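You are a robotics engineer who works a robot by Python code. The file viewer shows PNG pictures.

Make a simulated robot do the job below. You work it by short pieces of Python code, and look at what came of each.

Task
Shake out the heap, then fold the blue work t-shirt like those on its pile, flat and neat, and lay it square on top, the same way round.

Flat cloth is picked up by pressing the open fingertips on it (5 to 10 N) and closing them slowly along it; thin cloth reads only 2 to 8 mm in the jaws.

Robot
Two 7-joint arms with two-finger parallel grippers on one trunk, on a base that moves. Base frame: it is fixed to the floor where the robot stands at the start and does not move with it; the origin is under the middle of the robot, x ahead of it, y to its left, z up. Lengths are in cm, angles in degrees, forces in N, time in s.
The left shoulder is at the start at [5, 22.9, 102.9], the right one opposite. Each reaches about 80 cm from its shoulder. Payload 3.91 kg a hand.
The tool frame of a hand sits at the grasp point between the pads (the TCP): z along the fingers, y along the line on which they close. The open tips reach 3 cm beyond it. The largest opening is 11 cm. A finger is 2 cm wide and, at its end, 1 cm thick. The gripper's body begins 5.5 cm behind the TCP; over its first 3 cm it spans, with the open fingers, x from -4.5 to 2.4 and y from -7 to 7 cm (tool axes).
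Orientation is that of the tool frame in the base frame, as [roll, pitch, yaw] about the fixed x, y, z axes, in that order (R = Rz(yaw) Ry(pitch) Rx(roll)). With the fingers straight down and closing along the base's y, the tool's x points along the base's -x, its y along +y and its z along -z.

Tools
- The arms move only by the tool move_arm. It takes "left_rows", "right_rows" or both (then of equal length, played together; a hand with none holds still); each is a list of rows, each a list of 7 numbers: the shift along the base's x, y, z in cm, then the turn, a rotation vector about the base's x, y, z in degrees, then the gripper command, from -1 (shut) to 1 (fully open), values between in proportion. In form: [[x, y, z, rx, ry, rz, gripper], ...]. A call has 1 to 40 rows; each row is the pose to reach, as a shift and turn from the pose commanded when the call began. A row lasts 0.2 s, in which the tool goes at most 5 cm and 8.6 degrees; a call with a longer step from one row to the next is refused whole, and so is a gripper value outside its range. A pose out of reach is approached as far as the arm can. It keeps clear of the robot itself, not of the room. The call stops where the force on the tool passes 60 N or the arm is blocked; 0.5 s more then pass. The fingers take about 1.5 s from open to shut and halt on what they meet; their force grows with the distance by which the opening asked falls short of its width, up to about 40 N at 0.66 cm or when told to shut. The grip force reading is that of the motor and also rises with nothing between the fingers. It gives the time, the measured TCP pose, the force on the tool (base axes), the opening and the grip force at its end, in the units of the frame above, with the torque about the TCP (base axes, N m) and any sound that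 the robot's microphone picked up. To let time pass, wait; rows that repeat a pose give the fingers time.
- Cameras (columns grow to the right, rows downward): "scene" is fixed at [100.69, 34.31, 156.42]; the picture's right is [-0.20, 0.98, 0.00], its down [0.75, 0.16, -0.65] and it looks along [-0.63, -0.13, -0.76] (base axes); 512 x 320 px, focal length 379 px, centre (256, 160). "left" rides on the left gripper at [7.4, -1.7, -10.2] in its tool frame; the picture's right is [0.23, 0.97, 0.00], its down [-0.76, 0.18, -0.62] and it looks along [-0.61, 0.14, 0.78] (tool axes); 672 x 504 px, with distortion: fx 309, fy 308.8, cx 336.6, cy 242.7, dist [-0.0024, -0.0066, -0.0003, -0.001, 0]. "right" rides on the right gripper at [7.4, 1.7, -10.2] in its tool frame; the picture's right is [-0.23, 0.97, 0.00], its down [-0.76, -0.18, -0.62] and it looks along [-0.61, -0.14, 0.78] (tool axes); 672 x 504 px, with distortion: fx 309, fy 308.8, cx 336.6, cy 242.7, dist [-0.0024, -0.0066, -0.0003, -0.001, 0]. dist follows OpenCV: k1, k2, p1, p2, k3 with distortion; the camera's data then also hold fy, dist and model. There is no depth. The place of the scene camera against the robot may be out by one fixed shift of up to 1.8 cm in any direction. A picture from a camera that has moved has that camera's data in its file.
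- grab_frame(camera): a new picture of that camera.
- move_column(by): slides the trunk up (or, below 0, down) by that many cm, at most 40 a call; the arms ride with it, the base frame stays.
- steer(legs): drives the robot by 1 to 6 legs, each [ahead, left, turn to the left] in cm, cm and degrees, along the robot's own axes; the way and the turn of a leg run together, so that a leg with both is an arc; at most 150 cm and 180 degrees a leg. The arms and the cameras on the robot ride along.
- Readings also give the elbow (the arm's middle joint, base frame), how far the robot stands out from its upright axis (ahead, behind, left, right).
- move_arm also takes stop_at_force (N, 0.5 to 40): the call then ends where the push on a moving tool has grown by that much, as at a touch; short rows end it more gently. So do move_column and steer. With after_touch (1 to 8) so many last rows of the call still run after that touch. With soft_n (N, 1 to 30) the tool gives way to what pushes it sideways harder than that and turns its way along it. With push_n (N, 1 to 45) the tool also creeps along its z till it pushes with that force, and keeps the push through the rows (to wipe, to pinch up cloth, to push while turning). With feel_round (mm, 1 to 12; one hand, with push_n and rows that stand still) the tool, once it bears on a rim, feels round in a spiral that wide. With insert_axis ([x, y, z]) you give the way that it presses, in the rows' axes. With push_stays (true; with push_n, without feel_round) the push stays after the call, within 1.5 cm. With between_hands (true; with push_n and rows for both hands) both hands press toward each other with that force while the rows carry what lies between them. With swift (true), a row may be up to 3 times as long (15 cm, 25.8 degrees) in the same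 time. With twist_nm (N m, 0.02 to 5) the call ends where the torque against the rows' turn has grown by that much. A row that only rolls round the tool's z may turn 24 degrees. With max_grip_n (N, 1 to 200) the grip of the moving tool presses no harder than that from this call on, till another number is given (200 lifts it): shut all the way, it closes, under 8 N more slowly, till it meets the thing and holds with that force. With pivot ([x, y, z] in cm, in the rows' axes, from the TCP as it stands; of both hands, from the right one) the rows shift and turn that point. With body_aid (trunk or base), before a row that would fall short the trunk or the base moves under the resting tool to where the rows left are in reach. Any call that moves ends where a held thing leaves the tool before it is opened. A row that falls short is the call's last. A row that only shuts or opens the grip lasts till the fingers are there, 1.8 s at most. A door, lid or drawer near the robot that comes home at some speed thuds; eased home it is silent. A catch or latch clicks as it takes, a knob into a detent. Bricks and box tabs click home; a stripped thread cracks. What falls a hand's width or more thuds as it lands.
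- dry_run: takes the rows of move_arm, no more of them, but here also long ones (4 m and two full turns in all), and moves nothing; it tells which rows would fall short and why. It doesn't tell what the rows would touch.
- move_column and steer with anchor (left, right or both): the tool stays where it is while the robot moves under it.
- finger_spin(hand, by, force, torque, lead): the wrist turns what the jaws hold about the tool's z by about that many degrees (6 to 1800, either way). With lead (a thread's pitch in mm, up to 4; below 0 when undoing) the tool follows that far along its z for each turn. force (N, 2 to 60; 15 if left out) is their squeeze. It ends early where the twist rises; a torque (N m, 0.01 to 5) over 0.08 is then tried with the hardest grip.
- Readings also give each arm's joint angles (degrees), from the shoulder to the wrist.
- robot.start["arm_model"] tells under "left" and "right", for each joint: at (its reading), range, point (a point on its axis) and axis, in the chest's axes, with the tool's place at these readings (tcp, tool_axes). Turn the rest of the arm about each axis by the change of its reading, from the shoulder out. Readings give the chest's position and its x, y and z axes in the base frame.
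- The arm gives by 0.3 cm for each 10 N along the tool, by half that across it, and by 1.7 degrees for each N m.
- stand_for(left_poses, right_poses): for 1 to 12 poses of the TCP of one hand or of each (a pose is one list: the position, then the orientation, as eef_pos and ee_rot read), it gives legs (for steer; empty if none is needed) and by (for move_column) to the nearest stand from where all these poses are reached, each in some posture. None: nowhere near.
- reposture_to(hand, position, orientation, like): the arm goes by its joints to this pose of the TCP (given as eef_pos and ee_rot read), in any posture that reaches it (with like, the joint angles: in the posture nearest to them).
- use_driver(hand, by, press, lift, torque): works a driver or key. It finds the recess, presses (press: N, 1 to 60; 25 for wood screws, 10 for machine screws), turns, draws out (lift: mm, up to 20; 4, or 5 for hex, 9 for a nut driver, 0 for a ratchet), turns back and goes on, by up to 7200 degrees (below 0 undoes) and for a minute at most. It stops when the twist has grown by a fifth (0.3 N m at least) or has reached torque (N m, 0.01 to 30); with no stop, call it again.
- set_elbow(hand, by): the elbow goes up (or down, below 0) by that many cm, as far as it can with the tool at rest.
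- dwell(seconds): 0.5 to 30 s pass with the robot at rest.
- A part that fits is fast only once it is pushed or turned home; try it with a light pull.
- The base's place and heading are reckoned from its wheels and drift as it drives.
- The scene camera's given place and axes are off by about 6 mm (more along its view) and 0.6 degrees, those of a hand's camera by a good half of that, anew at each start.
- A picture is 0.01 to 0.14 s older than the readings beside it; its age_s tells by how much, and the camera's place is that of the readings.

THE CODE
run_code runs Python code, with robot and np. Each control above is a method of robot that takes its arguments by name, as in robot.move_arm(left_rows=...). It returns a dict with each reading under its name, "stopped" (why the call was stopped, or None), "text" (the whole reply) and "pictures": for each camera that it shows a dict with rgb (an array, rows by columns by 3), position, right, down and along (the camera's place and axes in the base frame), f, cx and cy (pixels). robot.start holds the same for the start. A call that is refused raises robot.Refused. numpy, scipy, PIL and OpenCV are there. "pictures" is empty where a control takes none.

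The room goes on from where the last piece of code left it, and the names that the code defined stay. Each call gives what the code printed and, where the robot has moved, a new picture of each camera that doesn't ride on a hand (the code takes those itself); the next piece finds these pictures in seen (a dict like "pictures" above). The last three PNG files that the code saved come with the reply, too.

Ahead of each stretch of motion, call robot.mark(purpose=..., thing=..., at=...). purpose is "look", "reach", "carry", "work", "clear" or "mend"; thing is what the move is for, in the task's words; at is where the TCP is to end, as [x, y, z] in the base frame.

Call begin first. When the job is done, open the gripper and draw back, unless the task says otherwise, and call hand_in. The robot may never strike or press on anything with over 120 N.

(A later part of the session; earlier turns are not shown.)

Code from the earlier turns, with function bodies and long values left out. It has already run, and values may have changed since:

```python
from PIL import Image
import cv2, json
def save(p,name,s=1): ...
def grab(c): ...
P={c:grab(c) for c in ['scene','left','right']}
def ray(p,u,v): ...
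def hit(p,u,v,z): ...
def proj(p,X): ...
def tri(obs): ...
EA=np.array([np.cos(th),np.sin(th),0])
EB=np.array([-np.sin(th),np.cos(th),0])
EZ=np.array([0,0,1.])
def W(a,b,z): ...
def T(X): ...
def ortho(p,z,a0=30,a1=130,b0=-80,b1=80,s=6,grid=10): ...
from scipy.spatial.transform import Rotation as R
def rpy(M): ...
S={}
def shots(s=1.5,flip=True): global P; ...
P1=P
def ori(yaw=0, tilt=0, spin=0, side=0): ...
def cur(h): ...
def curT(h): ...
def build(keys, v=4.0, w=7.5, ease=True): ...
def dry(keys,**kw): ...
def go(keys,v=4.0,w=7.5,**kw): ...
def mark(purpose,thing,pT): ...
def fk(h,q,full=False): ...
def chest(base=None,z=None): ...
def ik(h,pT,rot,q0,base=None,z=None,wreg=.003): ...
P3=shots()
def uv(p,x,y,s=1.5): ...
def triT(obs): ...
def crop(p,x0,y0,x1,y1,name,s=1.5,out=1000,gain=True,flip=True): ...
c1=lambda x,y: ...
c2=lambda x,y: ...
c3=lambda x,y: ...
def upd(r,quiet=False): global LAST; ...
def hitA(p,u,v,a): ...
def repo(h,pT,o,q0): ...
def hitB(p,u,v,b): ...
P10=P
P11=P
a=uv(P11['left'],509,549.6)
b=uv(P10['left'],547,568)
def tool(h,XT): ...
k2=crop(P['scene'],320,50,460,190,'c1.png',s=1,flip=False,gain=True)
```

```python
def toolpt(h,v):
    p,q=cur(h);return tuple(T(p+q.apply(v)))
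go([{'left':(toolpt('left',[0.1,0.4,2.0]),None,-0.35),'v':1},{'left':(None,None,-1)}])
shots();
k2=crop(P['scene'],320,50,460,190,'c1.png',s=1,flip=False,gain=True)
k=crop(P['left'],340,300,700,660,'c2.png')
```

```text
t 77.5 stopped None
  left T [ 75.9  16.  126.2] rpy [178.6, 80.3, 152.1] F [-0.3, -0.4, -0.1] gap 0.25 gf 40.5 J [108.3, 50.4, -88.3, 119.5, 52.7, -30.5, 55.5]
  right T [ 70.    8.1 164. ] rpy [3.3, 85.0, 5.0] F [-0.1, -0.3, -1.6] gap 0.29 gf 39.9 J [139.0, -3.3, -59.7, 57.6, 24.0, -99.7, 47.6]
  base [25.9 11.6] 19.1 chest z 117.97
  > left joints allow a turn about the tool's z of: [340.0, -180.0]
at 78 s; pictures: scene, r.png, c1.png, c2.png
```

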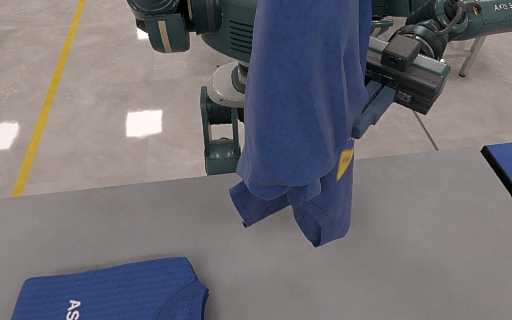

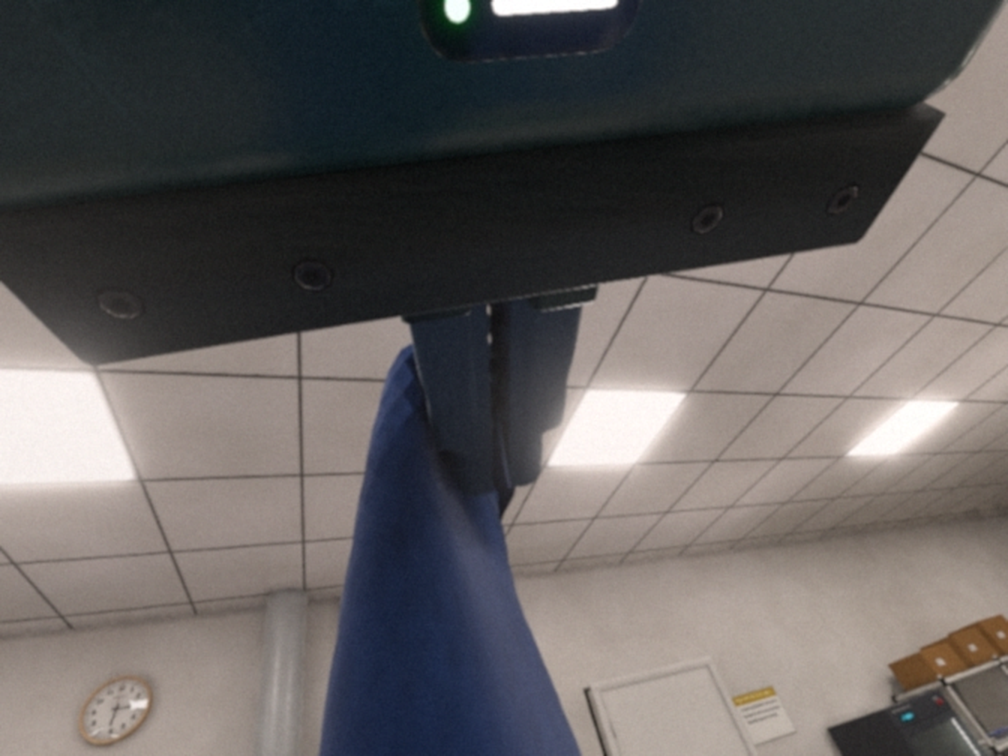

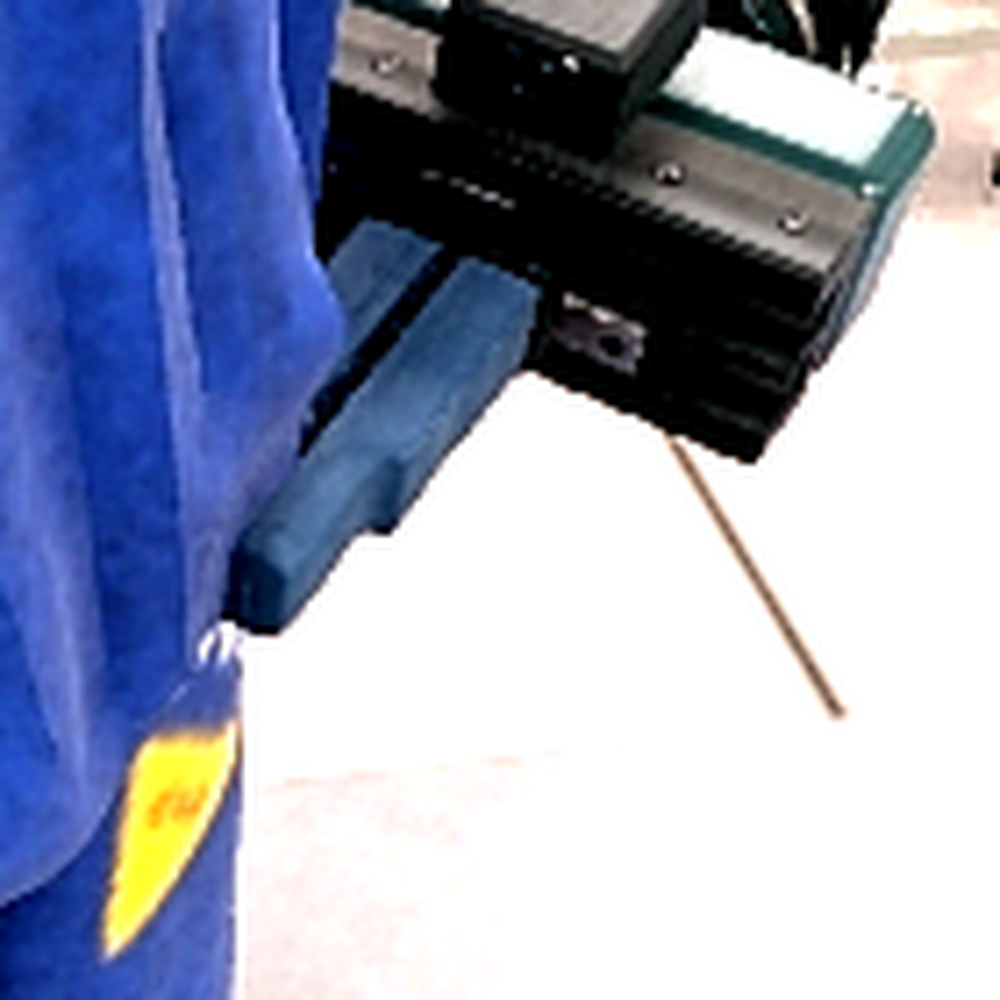

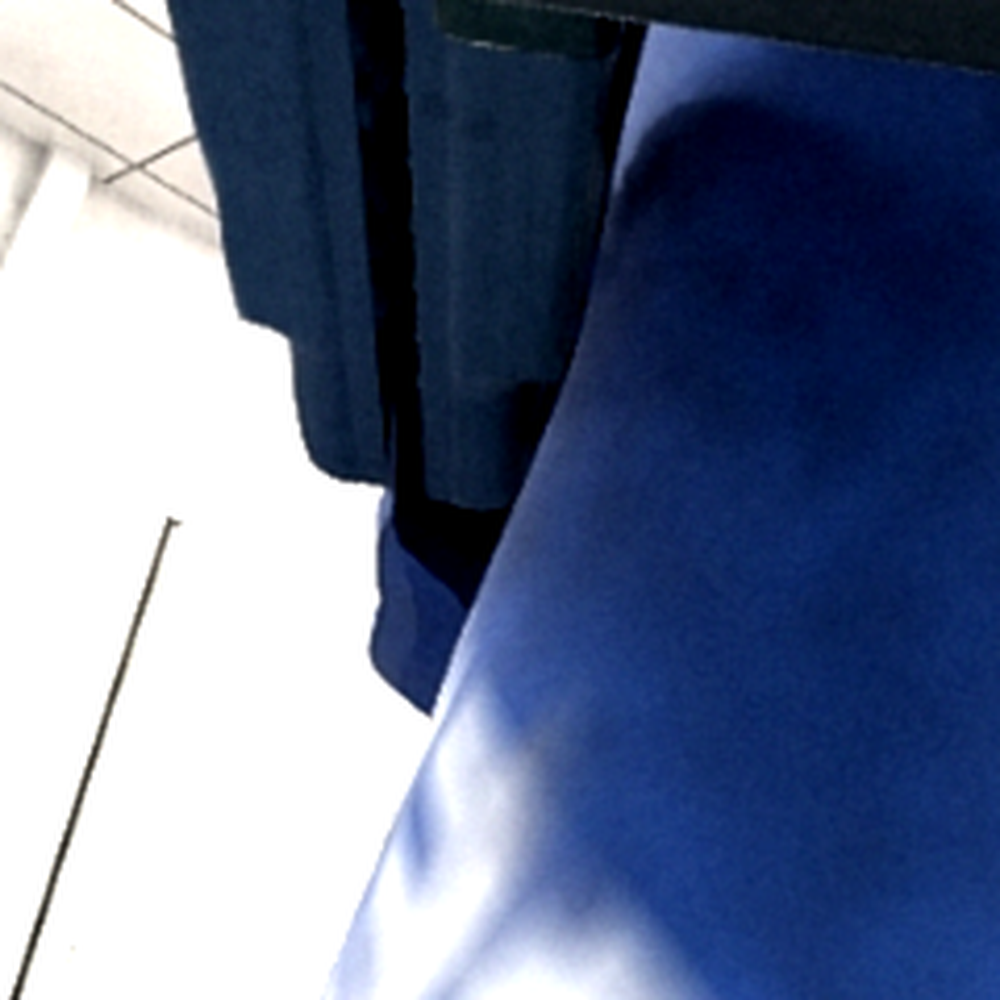

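```python
k=[{'left':((74,26,132),ori(-50,75),-1),'right':((68,4,160),ori(0,88),-1),'v':3,'w':6},
   {'left':((62,31,147),ori(-50,68),-1),'right':((62,-7,150),ori(45,70),-1),'v':3,'w':6}]
dry(k)
```

```text
DRY: every row is in reach
at 80 s; pictures: scene
```

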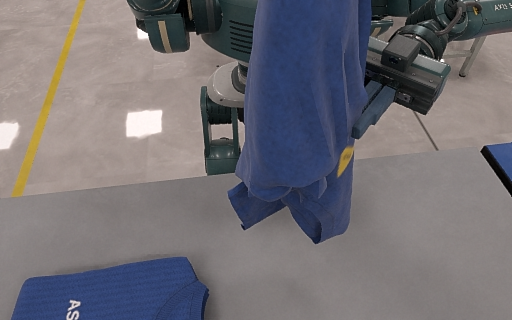

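```python
k=[{'left':((74,26,134),ori(-50,75),-1),'right':((68,4,161),ori(0,88),-1),'v':3,'w':6},
   {'left':((62,32,154),ori(-50,70),-1),'right':((62,-8,154),ori(45,72),-1),'v':3,'w':6}]
mark('work','blue work t-shirt: shake out, spread by the hem',(62,32,154))
go(k)
upd(robot.dwell(seconds=1.0),True)
shots();P13=P
save(P['scene'],'s.png',2)
```

```text
t 83.8 stopped None
  left T [ 62.  32. 154.] rpy [179.8, 70.1, 149.4] F [-0.1, -0.4, -1.1] gap 0.25 gf 40.1 J [146.1, 54.1, -75.8, 83.6, 125.8, -77.3, 6.1]
  right T [ 62.  -8. 154.] rpy [-179.9, 72.3, -115.7] F [0.1, -0.3, -0.4] gap 0.29 gf 40.3 J [116.5, 35.4, -23.8, 88.0, 90.3, -101.1, 20.3]
  base [25.9 11.6] 19.1 chest z 117.94
  > left joints allow a turn about the tool's z of: [180.0, -170.0]
  > right joints allow a turn about the tool's z of: [150.0, -190.0]
at 85 s; pictures: scene, l.png, r.png, s.png
```

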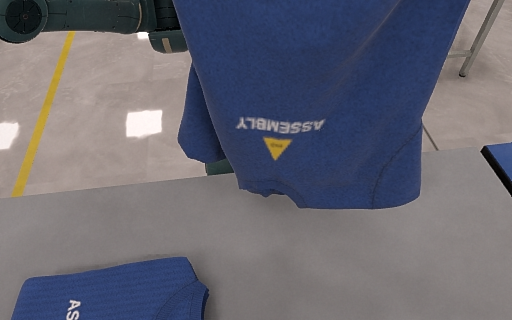

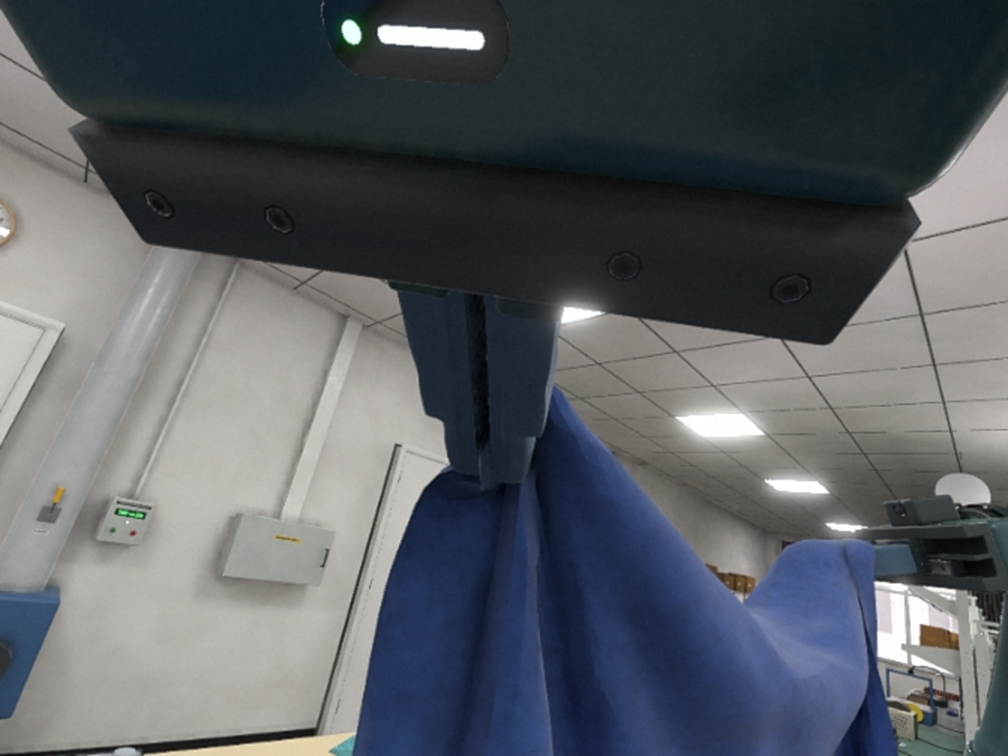

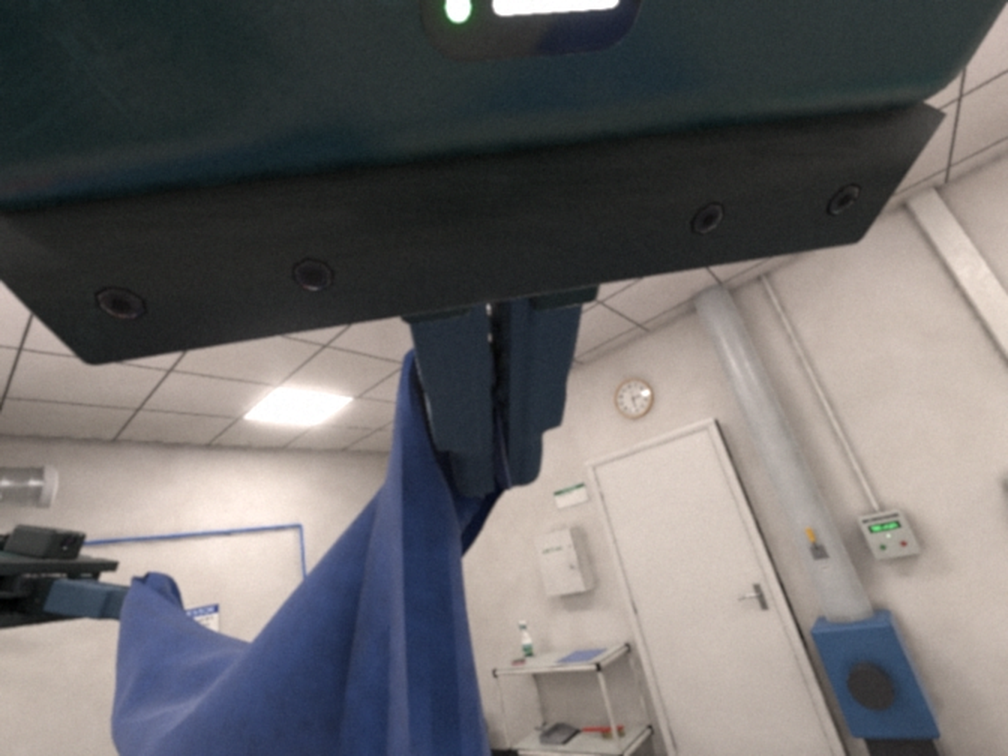

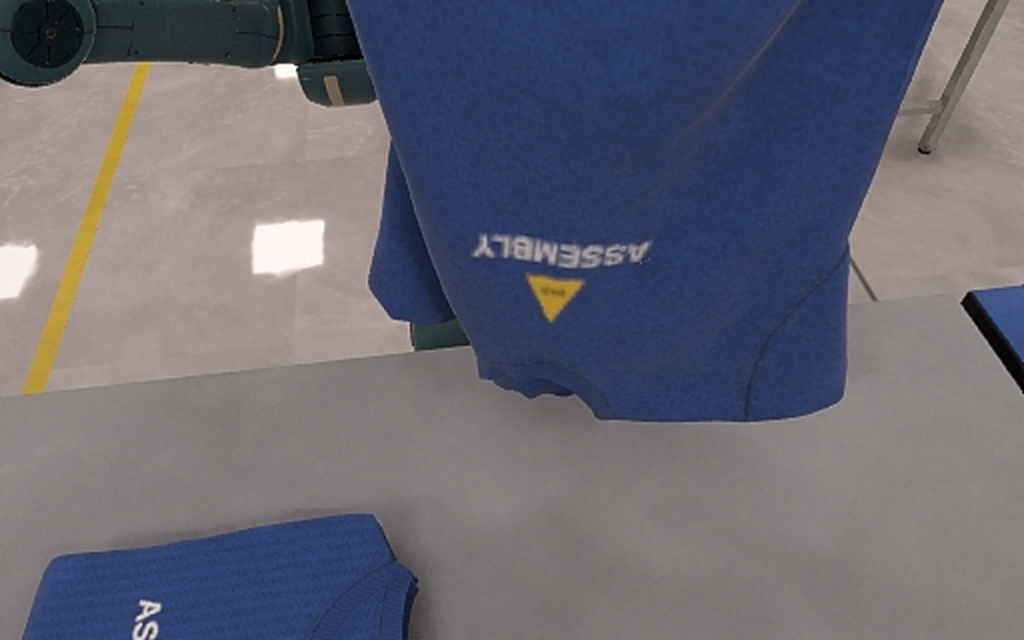

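```python
shots();P13=P
def front(p,a,b0=-30,b1=60,z0=75,z1=160,s=10,grid=10):
    Z,B=np.meshgrid(np.arange(z1,z0,-1/s),np.arange(b0,b1,1/s),indexing='ij')
    X=a*EA+B[...,None]*EB+Z[...,None]*EZ
    u=proj(p,X).astype(np.float32)
    im=cv2.remap(np.ascontiguousarray(p['rgb']),u[...,0],u[...,1],cv2.INTER_CUBIC);ov=im.copy()
    for z in range(int(np.ceil(z0/grid)*grid),z1+1,grid):
        r=int((z1-z)*s);cv2.line(ov,(0,r),(im.shape[1],r),(255,255,0),1);[cv2.putText(x,str(z),(2,r-2),0,.4,(255,255,0),1) for x in(im,ov)]
    for b in range(int(np.ceil(b0/grid)*grid),b1+1,grid):
        c=int((b-b0)*s);cv2.line(ov,(c,0),(c,im.shape[0]),(255,255,0),1);[cv2.putText(x,str(b),(c+2,12),0,.4,(255,255,0),1) for x in(im,ov)]
    return cv2.addWeighted(im,.72,ov,.28,0)
Image.fromarray(front(P['scene'],68,z1=140)).save('o1.png')
crop(P['left'],660,470,1000,756,'c1.png')
crop(P['right'],0,450,560,756,'c2.png')
```

```text
at 89 s; pictures: o1.png, c1.png, c2.png
```

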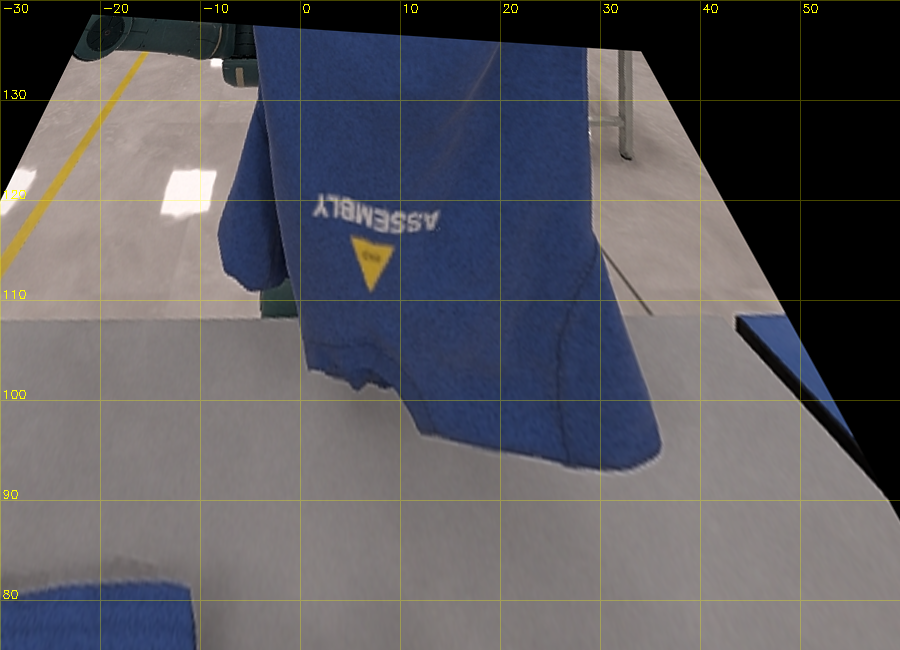

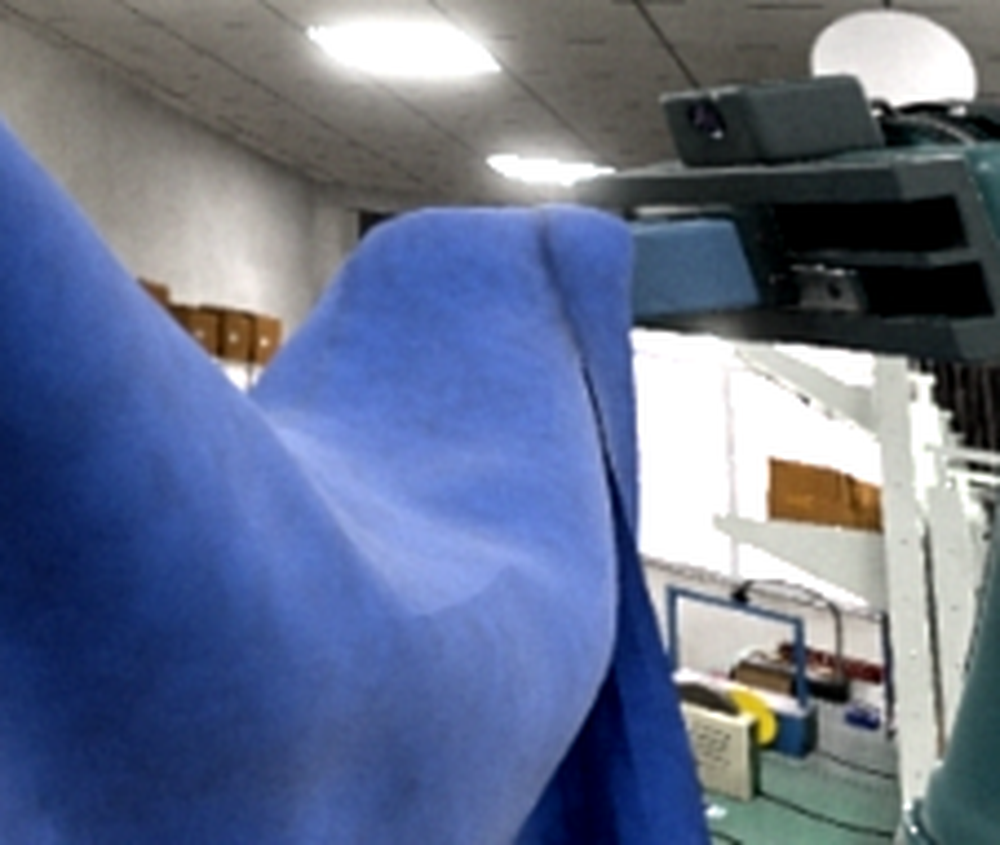

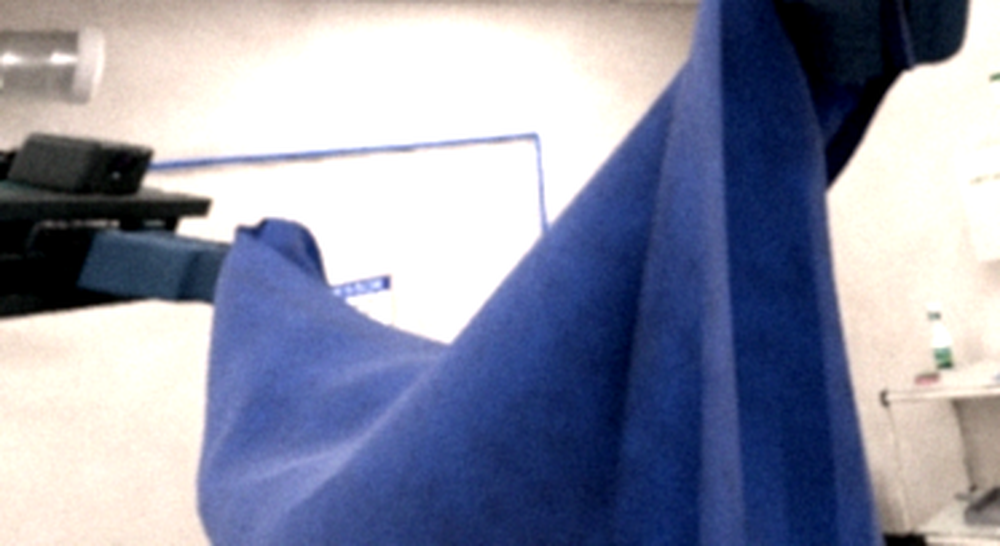

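```python
def roll(o,d): return o*R.from_euler('z',d,degrees=True)
k=[{'left':((62,35,156),ori(-65,60),-1),'right':((62,-11.5,156),roll(ori(55,70),-110),-1),'w':8}]
dry(k)
mark('work','blue work t-shirt: shake out, spread by the hem',(62,35,156))
go(k)
shots();save(P['scene'],'s.png',2)
def tips(h): return np.array(toolpt(h,[0,0,2.5]))
print(np.linalg.norm(tips('left')-tips('right')))
```

```text
DRY: every row is in reach
t 93.2 stopped None
  left T [ 62.  35. 156.] rpy [-180.0, 59.6, 134.6] F [-0.3, -0.7, -0.8] gap 0.25 gf 39.8 J [145.0, 43.4, -72.6, 56.9, 135.0, -100.3, -12.7]
  right T [ 62.  -11.5 156. ] rpy [-111.3, -18.9, -8.7] F [-0.1, 0.5, -0.1] gap 0.29 gf 40.5 J [121.1, 36.7, -25.5, 73.3, 100.2, -103.7, -103.0]
  base [25.9 11.6] 19.1 chest z 118.02
  > left joints allow a turn about the tool's z of: [160.0, -200.0]
  > right joints allow a turn about the tool's z of: [280.0, -70.0]
42.664919077798174
at 93 s; pictures: scene, l.png, r.png, s.png
```

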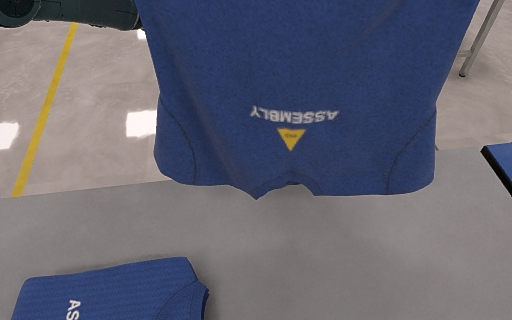

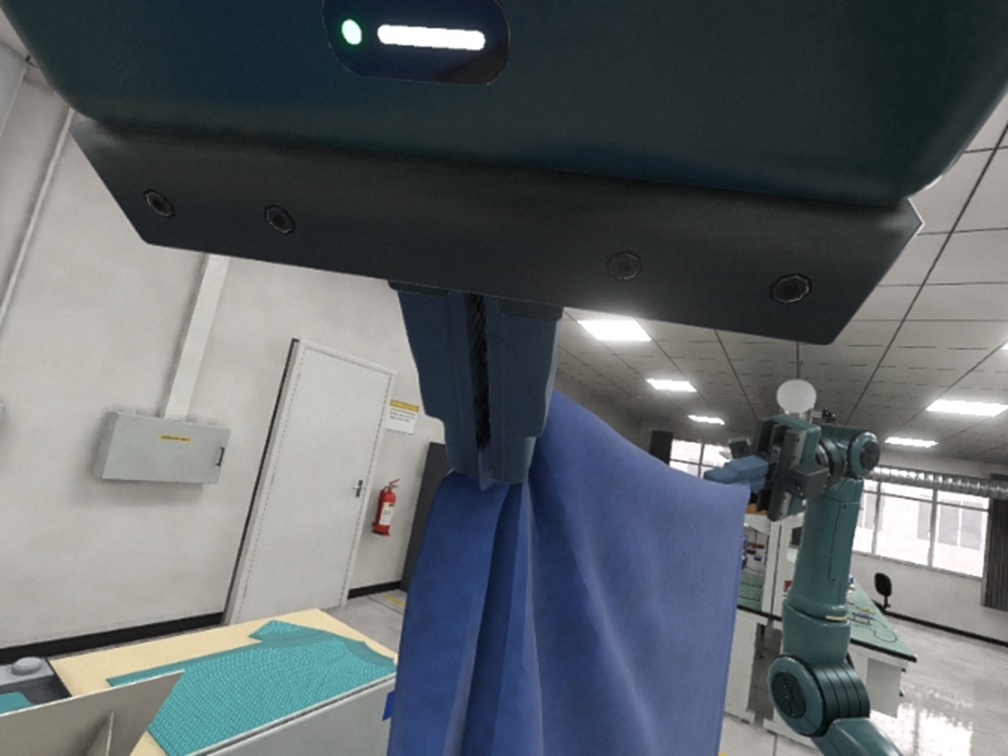

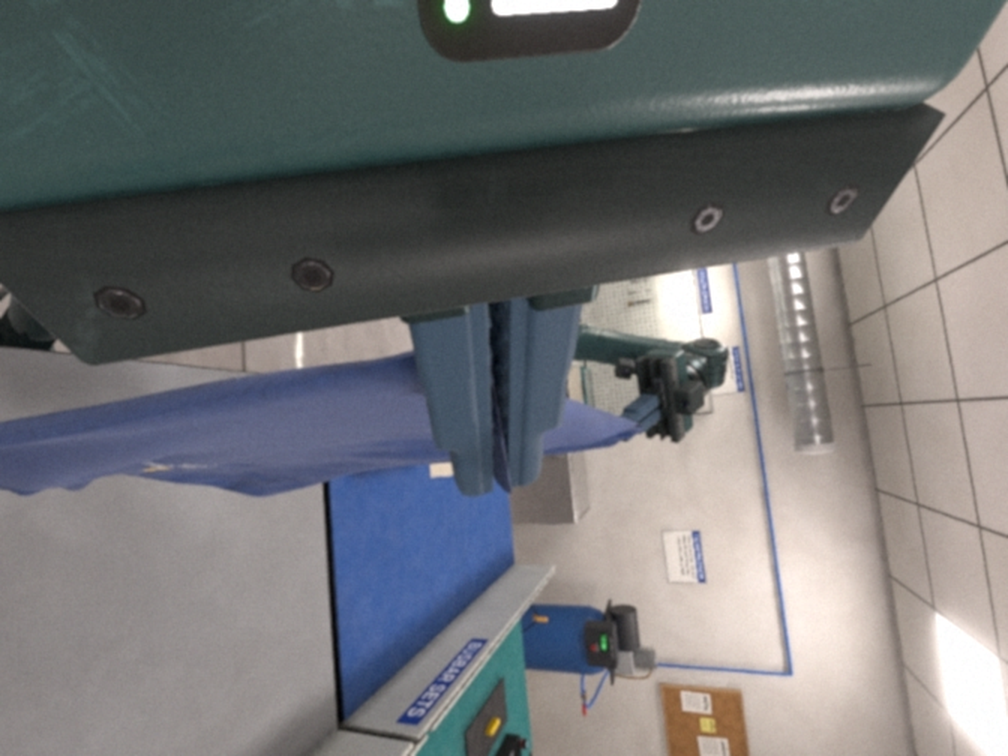

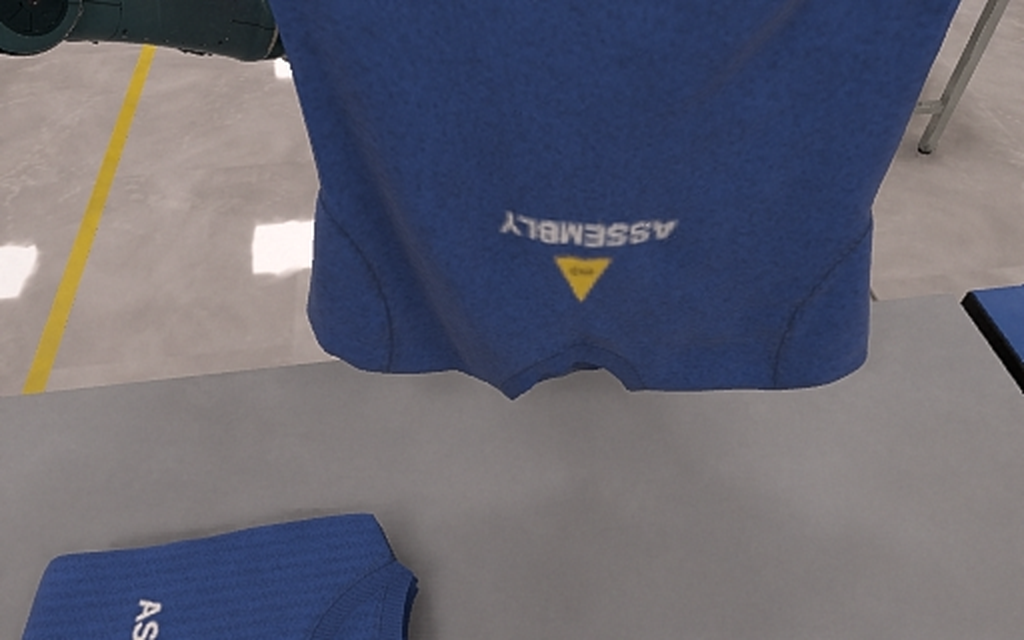

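```python
shots();P14=P
Image.fromarray(front(P['scene'],64,b0=-35,b1=60,z1=140,grid=5)).save('o1.png')
crop(P['right'],0,330,760,520,'c2.png')
print('tray',[T(hit(*uv(P1['left'],x,y),79.5)).round(1) for x,y in((222,492),(122,650))])
print('edge',[T(hit(*uv(P1['left'],x,y),79.5)).round(1) for x,y in((435,292),(215,752),(420,290),(180,752))])
print([triT([uv(P['right'],*a),(P['scene'],*b)]) for a,b in(((152,467),(291,137)),)])
```

```text
tray [array([67.9, 79.2, 79.5]), array([53.1, 79.1, 79.5])]
edge [array([102.8,  67.6,  79.5]), array([48.9, 67.5, 79.5]), array([102.7,  69.9,  79.5]), array([48.3, 70.1, 79.5])]
[(array([ 62.4,  10.4, 108.6]), [0.76, 0.76])]
at 95 s; pictures: r.png, o1.png, c2.png
```

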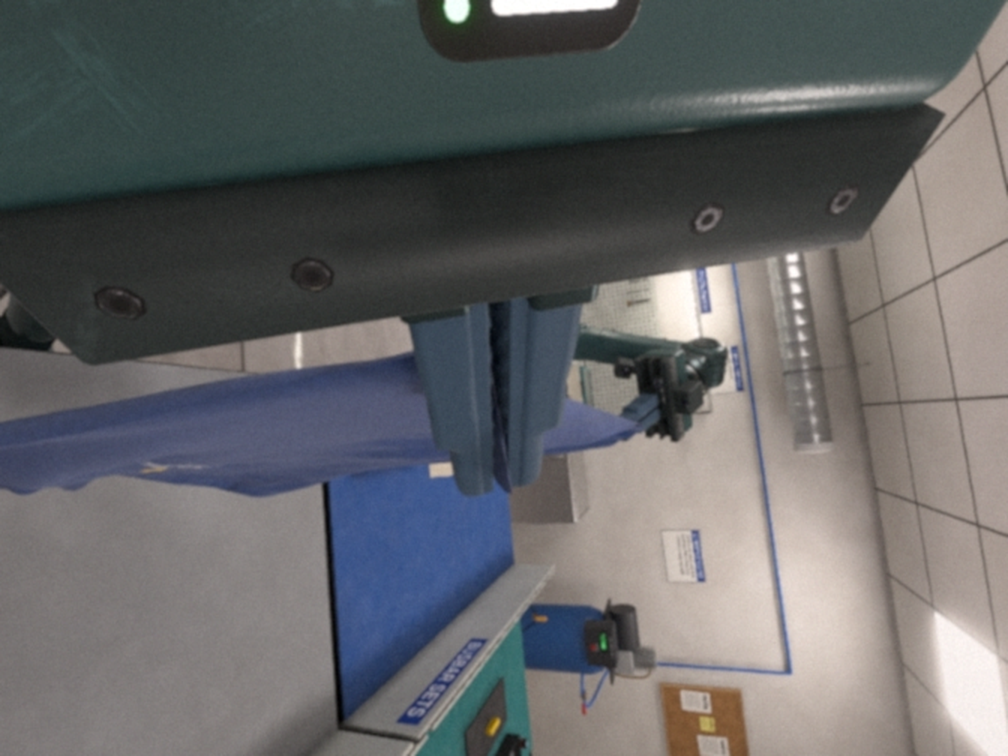

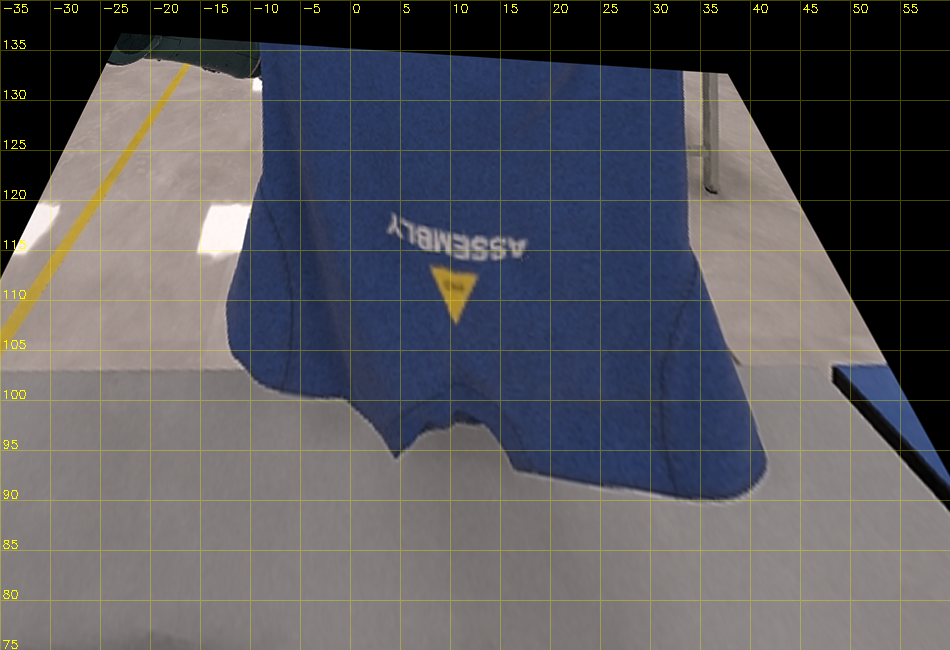

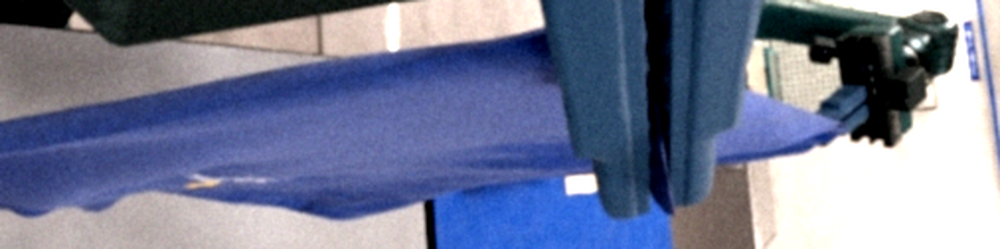

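```python
s0=robot.start['pictures']['scene']
def hitY(p,u,v,y):
    d=ray(p,u,v);o=np.array(p['position']);return (o+d*(y-o[1])/d[1]).round(1)
for x,y in((372,285),(345,400),(330,535),(320,680),(270,850)): print('outer',hitY(s0,110+x/5,y/5,-17))
for x,y in((465,390),(445,540)): print('inner',hitY(s0,110+x/5,y/5,-8))
print('outer left',[hitY(s0,110+x/5,y/5,17) for x,y in((830,330),(830,420),(815,590))])
crop(P3['scene'],170,40,350,190,'c1.png',s=1,flip=False,gain=False)
def tcp_for(tip,o): return tuple(np.array(tip)-T(o.apply([0,0,2.5])))
qL=S['left_joint angles'];qR=S['right_joint angles']
for b,z,b0,oL,oR in((-3,149,-30,ori(-25,55),roll(ori(65,75),-110)),(9,136,-30,ori(-15,45),roll(ori(55,70),-110)),(9,136,-8,ori(-45,45),roll(ori(60,60),-110)),(35,110,-4,ori(0,25),roll(ori(55,62),-110)),(35,110,28,ori(-35,25),roll(ori(70,40),-110)),(66,81,30,ori(0,0),roll(ori(55,50),-110))):
    for cz in(118,):
        l=ik('left',tcp_for((47.5,b,z),oL),oL,qL,base=(21,b0,40),z=cz);r=ik('right',tcp_for((91,b,z),oR),oR,qR,base=(21,b0,40),z=cz)
        qL,qR=l[0],r[0];print(b,z,b0,'\n  ',l,'\n  ',r)
```

```text
outer [-13.4 -17.   72.5]
outer [ -5.2 -17.   68. ]
outer [  1.7 -17.   60.7]
outer [  8.3 -17.   51.7]
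outer [ 21.5 -17.   46.9]
inner [-6.6 -8.  69.3]
inner [ 1.3 -8.  61.5]
outer left [array([-20.7,  17. ,  68.3]), array([-23.2,  17. ,  57.7]), array([-19.2,  17. ,  42.3])]
-3 149 -30 
   (array([141.,  33., -76.,  77., 132., -79.,   3.]), 0.0, 0.0, array([ 13.,  13., 139.])) 
   (array([ 120.,   18.,  -45.,   24.,   75.,  -65., -130.]), 0.0, 0.0, array([ 64., -34., 134.]))
9 136 -30 
   (array([133.,  47., -85.,  90., 124., -79.,   0.]), 0.0, 0.0, array([  9.,  18., 133.])) 
   (array([ 106.,   10.,  -55.,   31.,   60.,  -53., -107.]), 0.0, 0.0, array([ 64., -28., 128.]))
9 136 -8 
   (array([132.,  31., -75.,  98., 136., -71.,  -2.]), 0.0, 0.0, array([ 17.,  37., 137.])) 
   (array([ 102.,   44.,  -48.,   66.,   76.,  -79., -110.]), 0.0, 0.0, array([ 70., -23., 124.]))
35 110 -4 
   (array([ 120.,   49., -103.,  116.,  100.,  -68.,   27.]), 0.0, 0.0, array([ 10.,  46., 128.])) 
   (array([ 78.,  21., -59.,  57.,  48., -46., -91.]), 0.0, 0.0, array([ 68.,  -7., 113.]))
35 110 28 
   (array([122.,   8., -89., 122., 104., -58.,  42.]), 0.0, 0.0, array([ 28.,  67., 135.])) 
   (array([  71.,   66.,  -47.,   83.,   90.,  -76., -127.]), 0.0, 0.0, array([ 68.,   1., 115.]))
66 81 30 
   (array([  94.,   24., -125.,   97.,   90.,  -57.,   33.]), 0.0, 0.0, array([ 25.,  78., 119.])) 
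   (array([  62.,    9.,  -62.,   24.,   63.,  -24., -116.]), 0.0, 0.0, array([ 63.,  31., 104.]))
at 95 s; pictures: c1.png
```

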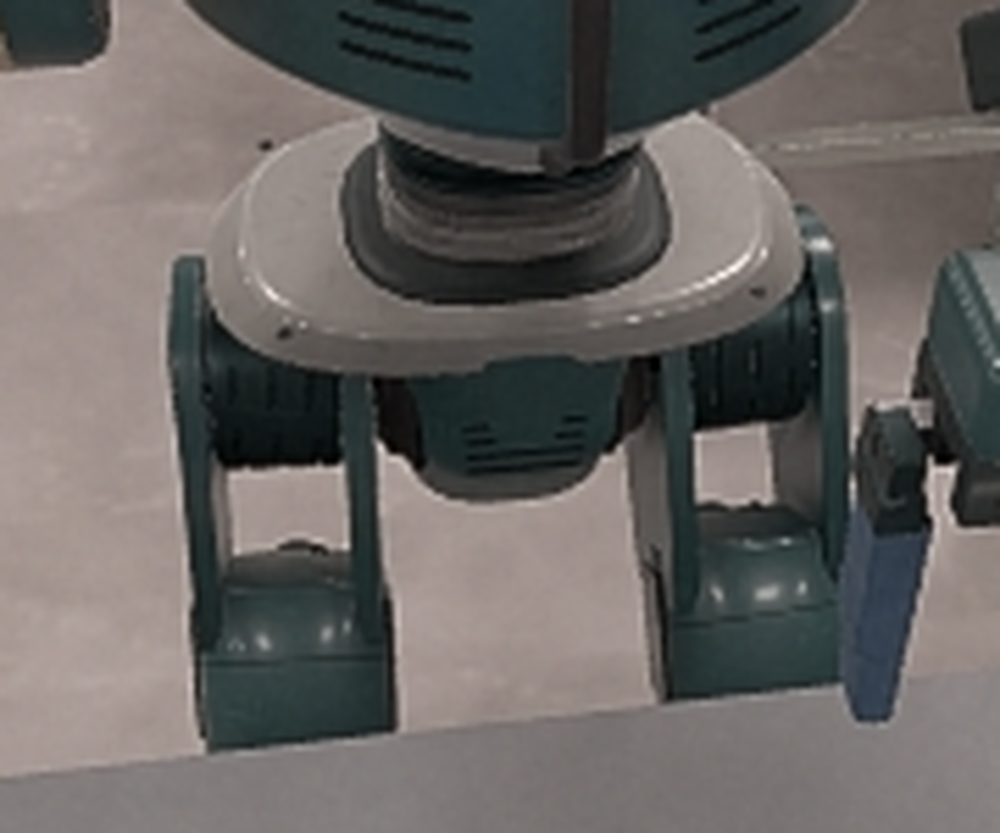

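```python
def baseT():
    x,y,hd=S['robot x, y, heading'];return (*T([x,y,0])[:2],hd-19.4)
def leg(a,b,hd):
    a0,b0,h0=baseT();t=np.radians(hd-h0);m=np.radians(h0)+t/2
    d=np.array([a-a0,b-b0]);v=np.array([np.cos(m)*d[0]+np.sin(m)*d[1],-np.sin(m)*d[0]+np.cos(m)*d[1]])/np.sinc(t/2/np.pi)
    return [float(v[0]),float(v[1]),float(hd-h0)]
print(leg(23,-29,40))
mark('carry','blue work t-shirt: to the free table, to lay it face down',(91,-3,150))
upd(robot.steer(legs=[leg(23,-29,40)]))
oL=ori(-25,55);oR=roll(ori(68,72),-110)
k=[{'left':(tcp_for((47.8,-3,153),oL),oL,-1),'right':(tcp_for((90.8,-3,153),oR),oR,-1),'v':2.5}]
dry(k);print(tips('left'),tips('right'))
```

```text
[-16.88793569096957, -37.97824440170885, 40.3]
t 98.9 stopped None
  left T [ 35.   12.4 156. ] rpy [179.9, 59.7, 175.6] F [0.2, -0.7, -1.0] gap 0.25 gf 40.0 J [145.0, 43.4, -72.6, 56.8, 135.1, -100.3, -12.8]
  right T [ 65.7 -22.5 156. ] rpy [-111.3, -18.8, 32.3] F [-0.3, 0.1, -0.3] gap 0.29 gf 39.9 J [121.1, 36.7, -25.5, 73.3, 100.2, -103.8, -102.8]
  base [ 23.5 -29. ] 60.1 chest z 118.01
DRY: right hand would fall short: row 12 (row 12: the arm is stretched; short by 1.9 cm and 2.0 degrees; the last pose is in reach with the trunk moved by 10.0 cm; with body_aid the robot looks for a place from which the rows are in reach)
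[ 37.02340359  11.5572053  154.78868286] [ 65.48360324 -20.19238751 155.13032123]
at 99 s; pictures: scene
```

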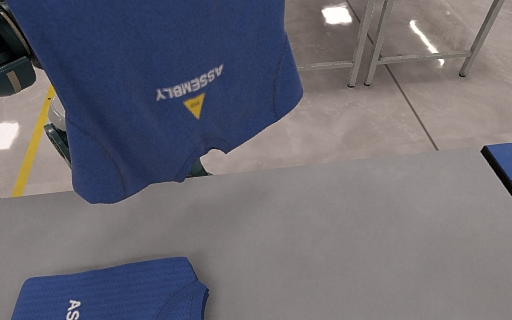

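```python
oL=ori(-22,55);oR=roll(ori(66,80),-110)
k=[{'left':(tcp_for((47.8,-2,149.5),oL),oL,-1),'right':(tcp_for((90.8,-2,149.5),oR),oR,-1),'v':2.2}]
r=dry(k)
if 'every row' in r['text']:
    go(k);upd(robot.dwell(seconds=1.0),True);shots();save(P['scene'],'s.png',2)
```

```text
DRY: every row is in reach
t 105.8 stopped None
  left T [ 45.8  -1.  151. ] rpy [-179.9, 55.0, 177.6] F [0.5, -0.2, -0.8] gap 0.25 gf 40.0 J [143.1, 34.8, -75.5, 78.8, 131.3, -80.5, 6.4]
  right T [ 89.8  -4.2 150. ] rpy [-100.6, -19.8, -0.8] F [-0.3, -0.3, -0.2] gap 0.29 gf 39.6 J [110.4, 24.9, -38.7, 46.3, 68.8, -65.4, -118.6]
  base [ 23.5 -29. ] 60.1 chest z 118.01
  > left joints allow a turn about the tool's z of: [190.0, -180.0]
  > right joints allow a turn about the tool's z of: [300.0, -50.0]
at 107 s; pictures: scene, l.png, r.png, s.png
```

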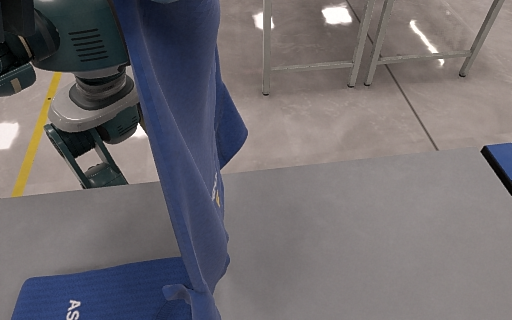

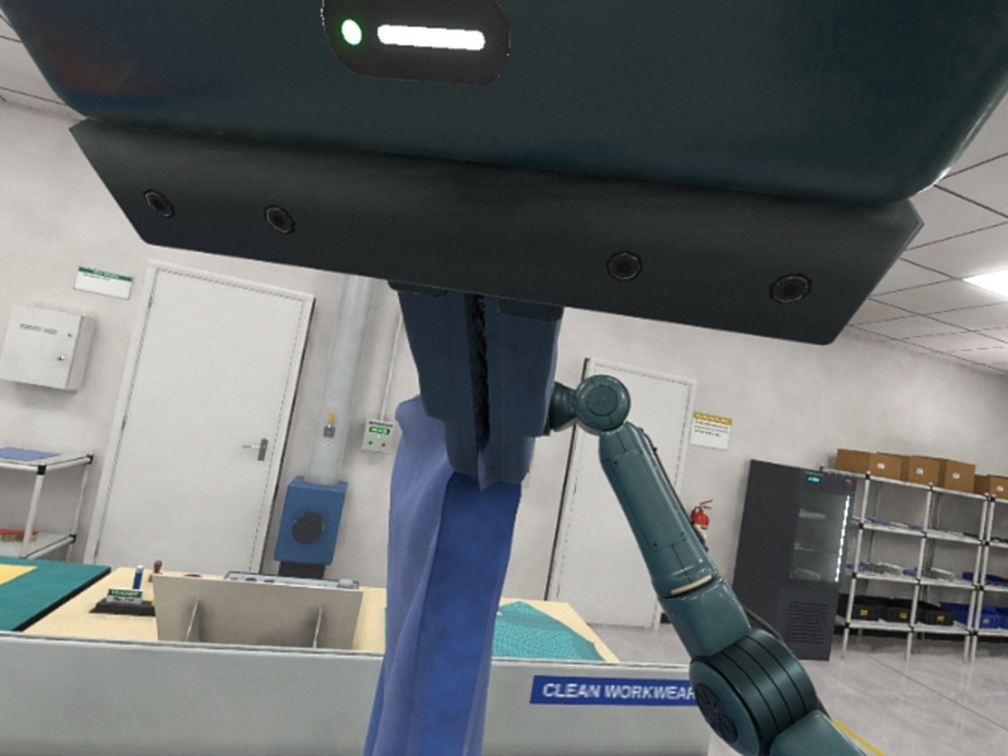

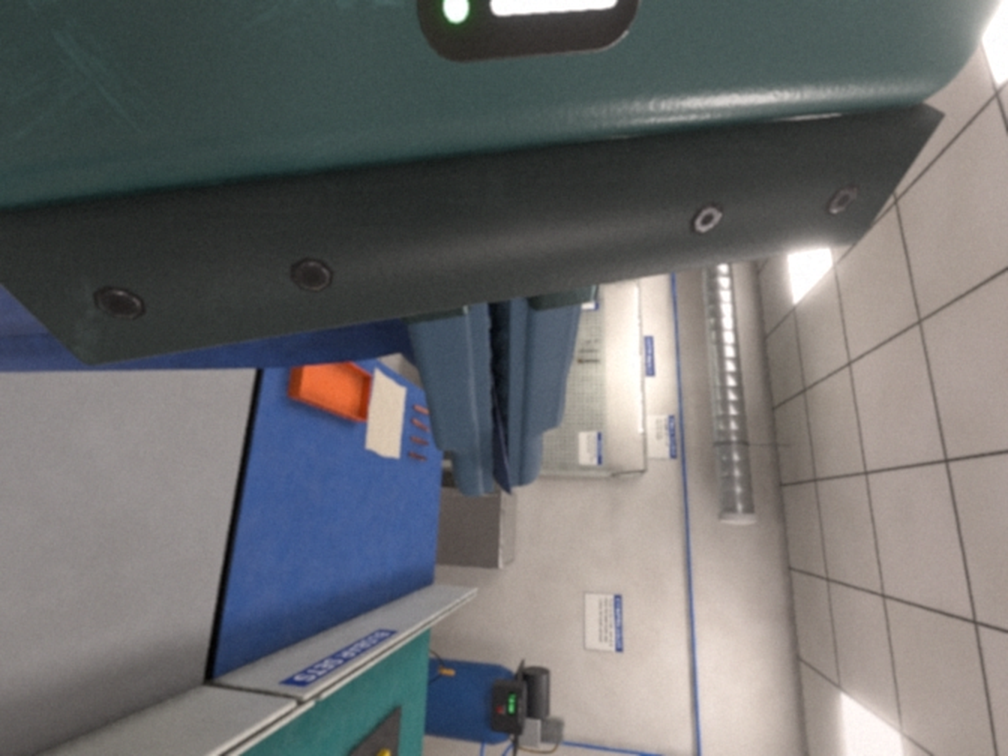

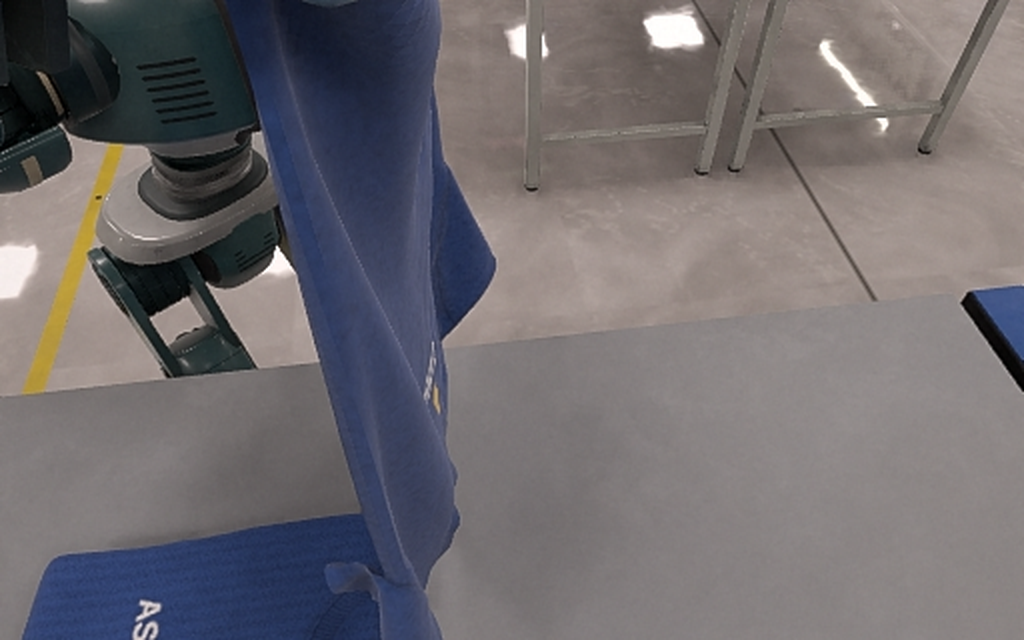

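```python
def lay(b,z,oL,oR,aL=47.8,aR=92.0,**kw): return dict(left=(tcp_for((aL,b,z),oL),oL,-1),right=(tcp_for((aR,b,z),oR),oR,-1),**kw)
k=[lay(-1,144.5,ori(-22,55),roll(ori(62,78),-110),v=2),lay(8,136,ori(-15,45),roll(ori(56,75),-110),v=2)]
mark('carry','blue work t-shirt: lay it flat, face down',(92,8,136))
r=dry(k)
if 'every row' in r['text']:
    go(k);save(grab('scene'),'s.png',2)
```

```text
DRY: every row is in reach
t 109.7 stopped None
  left T [ 46.1   8.4 137.8] rpy [179.8, 45.1, -176.1] F [0.9, -0.1, -0.6] gap 0.25 gf 39.8 J [133.9, 48.6, -83.4, 95.0, 124.8, -78.9, 3.3]
  right T [ 90.6   6.  136.6] rpy [-106.0, -19.1, -9.4] F [-0.2, -0.3, -0.7] gap 0.29 gf 39.4 J [97.4, 19.3, -47.7, 53.6, 50.4, -55.9, -97.6]
  base [ 23.5 -29. ] 60.1 chest z 117.98
  > left joints allow a turn about the tool's z of: [180.0, -190.0]
  > right joints allow a turn about the tool's z of: [320.0, -80.0]
at 110 s; pictures: scene, s.png
```

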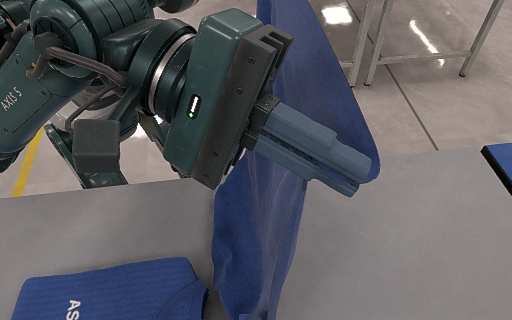

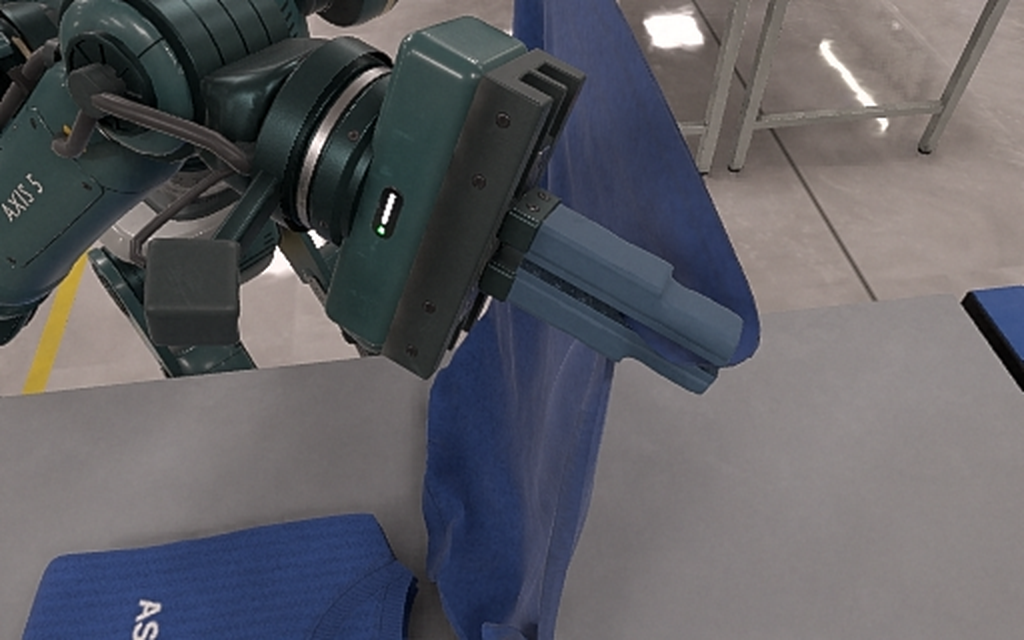

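```python
mark('carry','blue work t-shirt: lay it flat, face down',(92,28,117))
upd(robot.steer(legs=[leg(23,-12,40)],anchor='both'))
k=[lay(28,117,ori(-5,30),roll(ori(56,68),-110),v=2.5)]
r=dry(k)
if 'every row' in r['text']:
    go(k);save(grab('scene'),'s.png',2)
```

```text
t 113.8 stopped None
  left T [ 46.1   8.2 137.7] rpy [179.6, 44.9, -175.9] F [0.5, 0.4, -0.5] gap 0.25 gf 40.3 J [144.3, 35.2, -81.7, 107.0, 124.7, -70.3, 30.6]
  right T [ 90.6   6.1 136.6] rpy [-105.9, -19.1, -9.2] F [-0.7, -0.4, -0.2] gap 0.29 gf 39.6 J [89.2, 45.0, -39.9, 82.2, 62.3, -65.5, -97.7]
  base [ 23.  -12.2] 59.9 chest z 118.02
DRY: every row is in reach
t 116.8 stopped None
  left T [ 46.6  28.1 119.1] rpy [179.8, 30.1, -165.7] F [0.9, 0.0, -0.6] gap 0.25 gf 39.7 J [125.5, 54.0, -98.6, 113.3, 109.2, -71.3, 15.4]
  right T [ 90.7  26.  118. ] rpy [-113.3, -18.5, -6.7] F [-0.1, -0.4, -0.1] gap 0.29 gf 40.6 J [80.0, 19.8, -52.0, 58.9, 44.1, -47.4, -92.0]
  base [ 23.  -12.2] 59.9 chest z 118.03
  > left joints allow a turn about the tool's z of: [190.0, -160.0]
  > right joints allow a turn about the tool's z of: [310.0, -90.0]
at 117 s; pictures: scene, s.png
```

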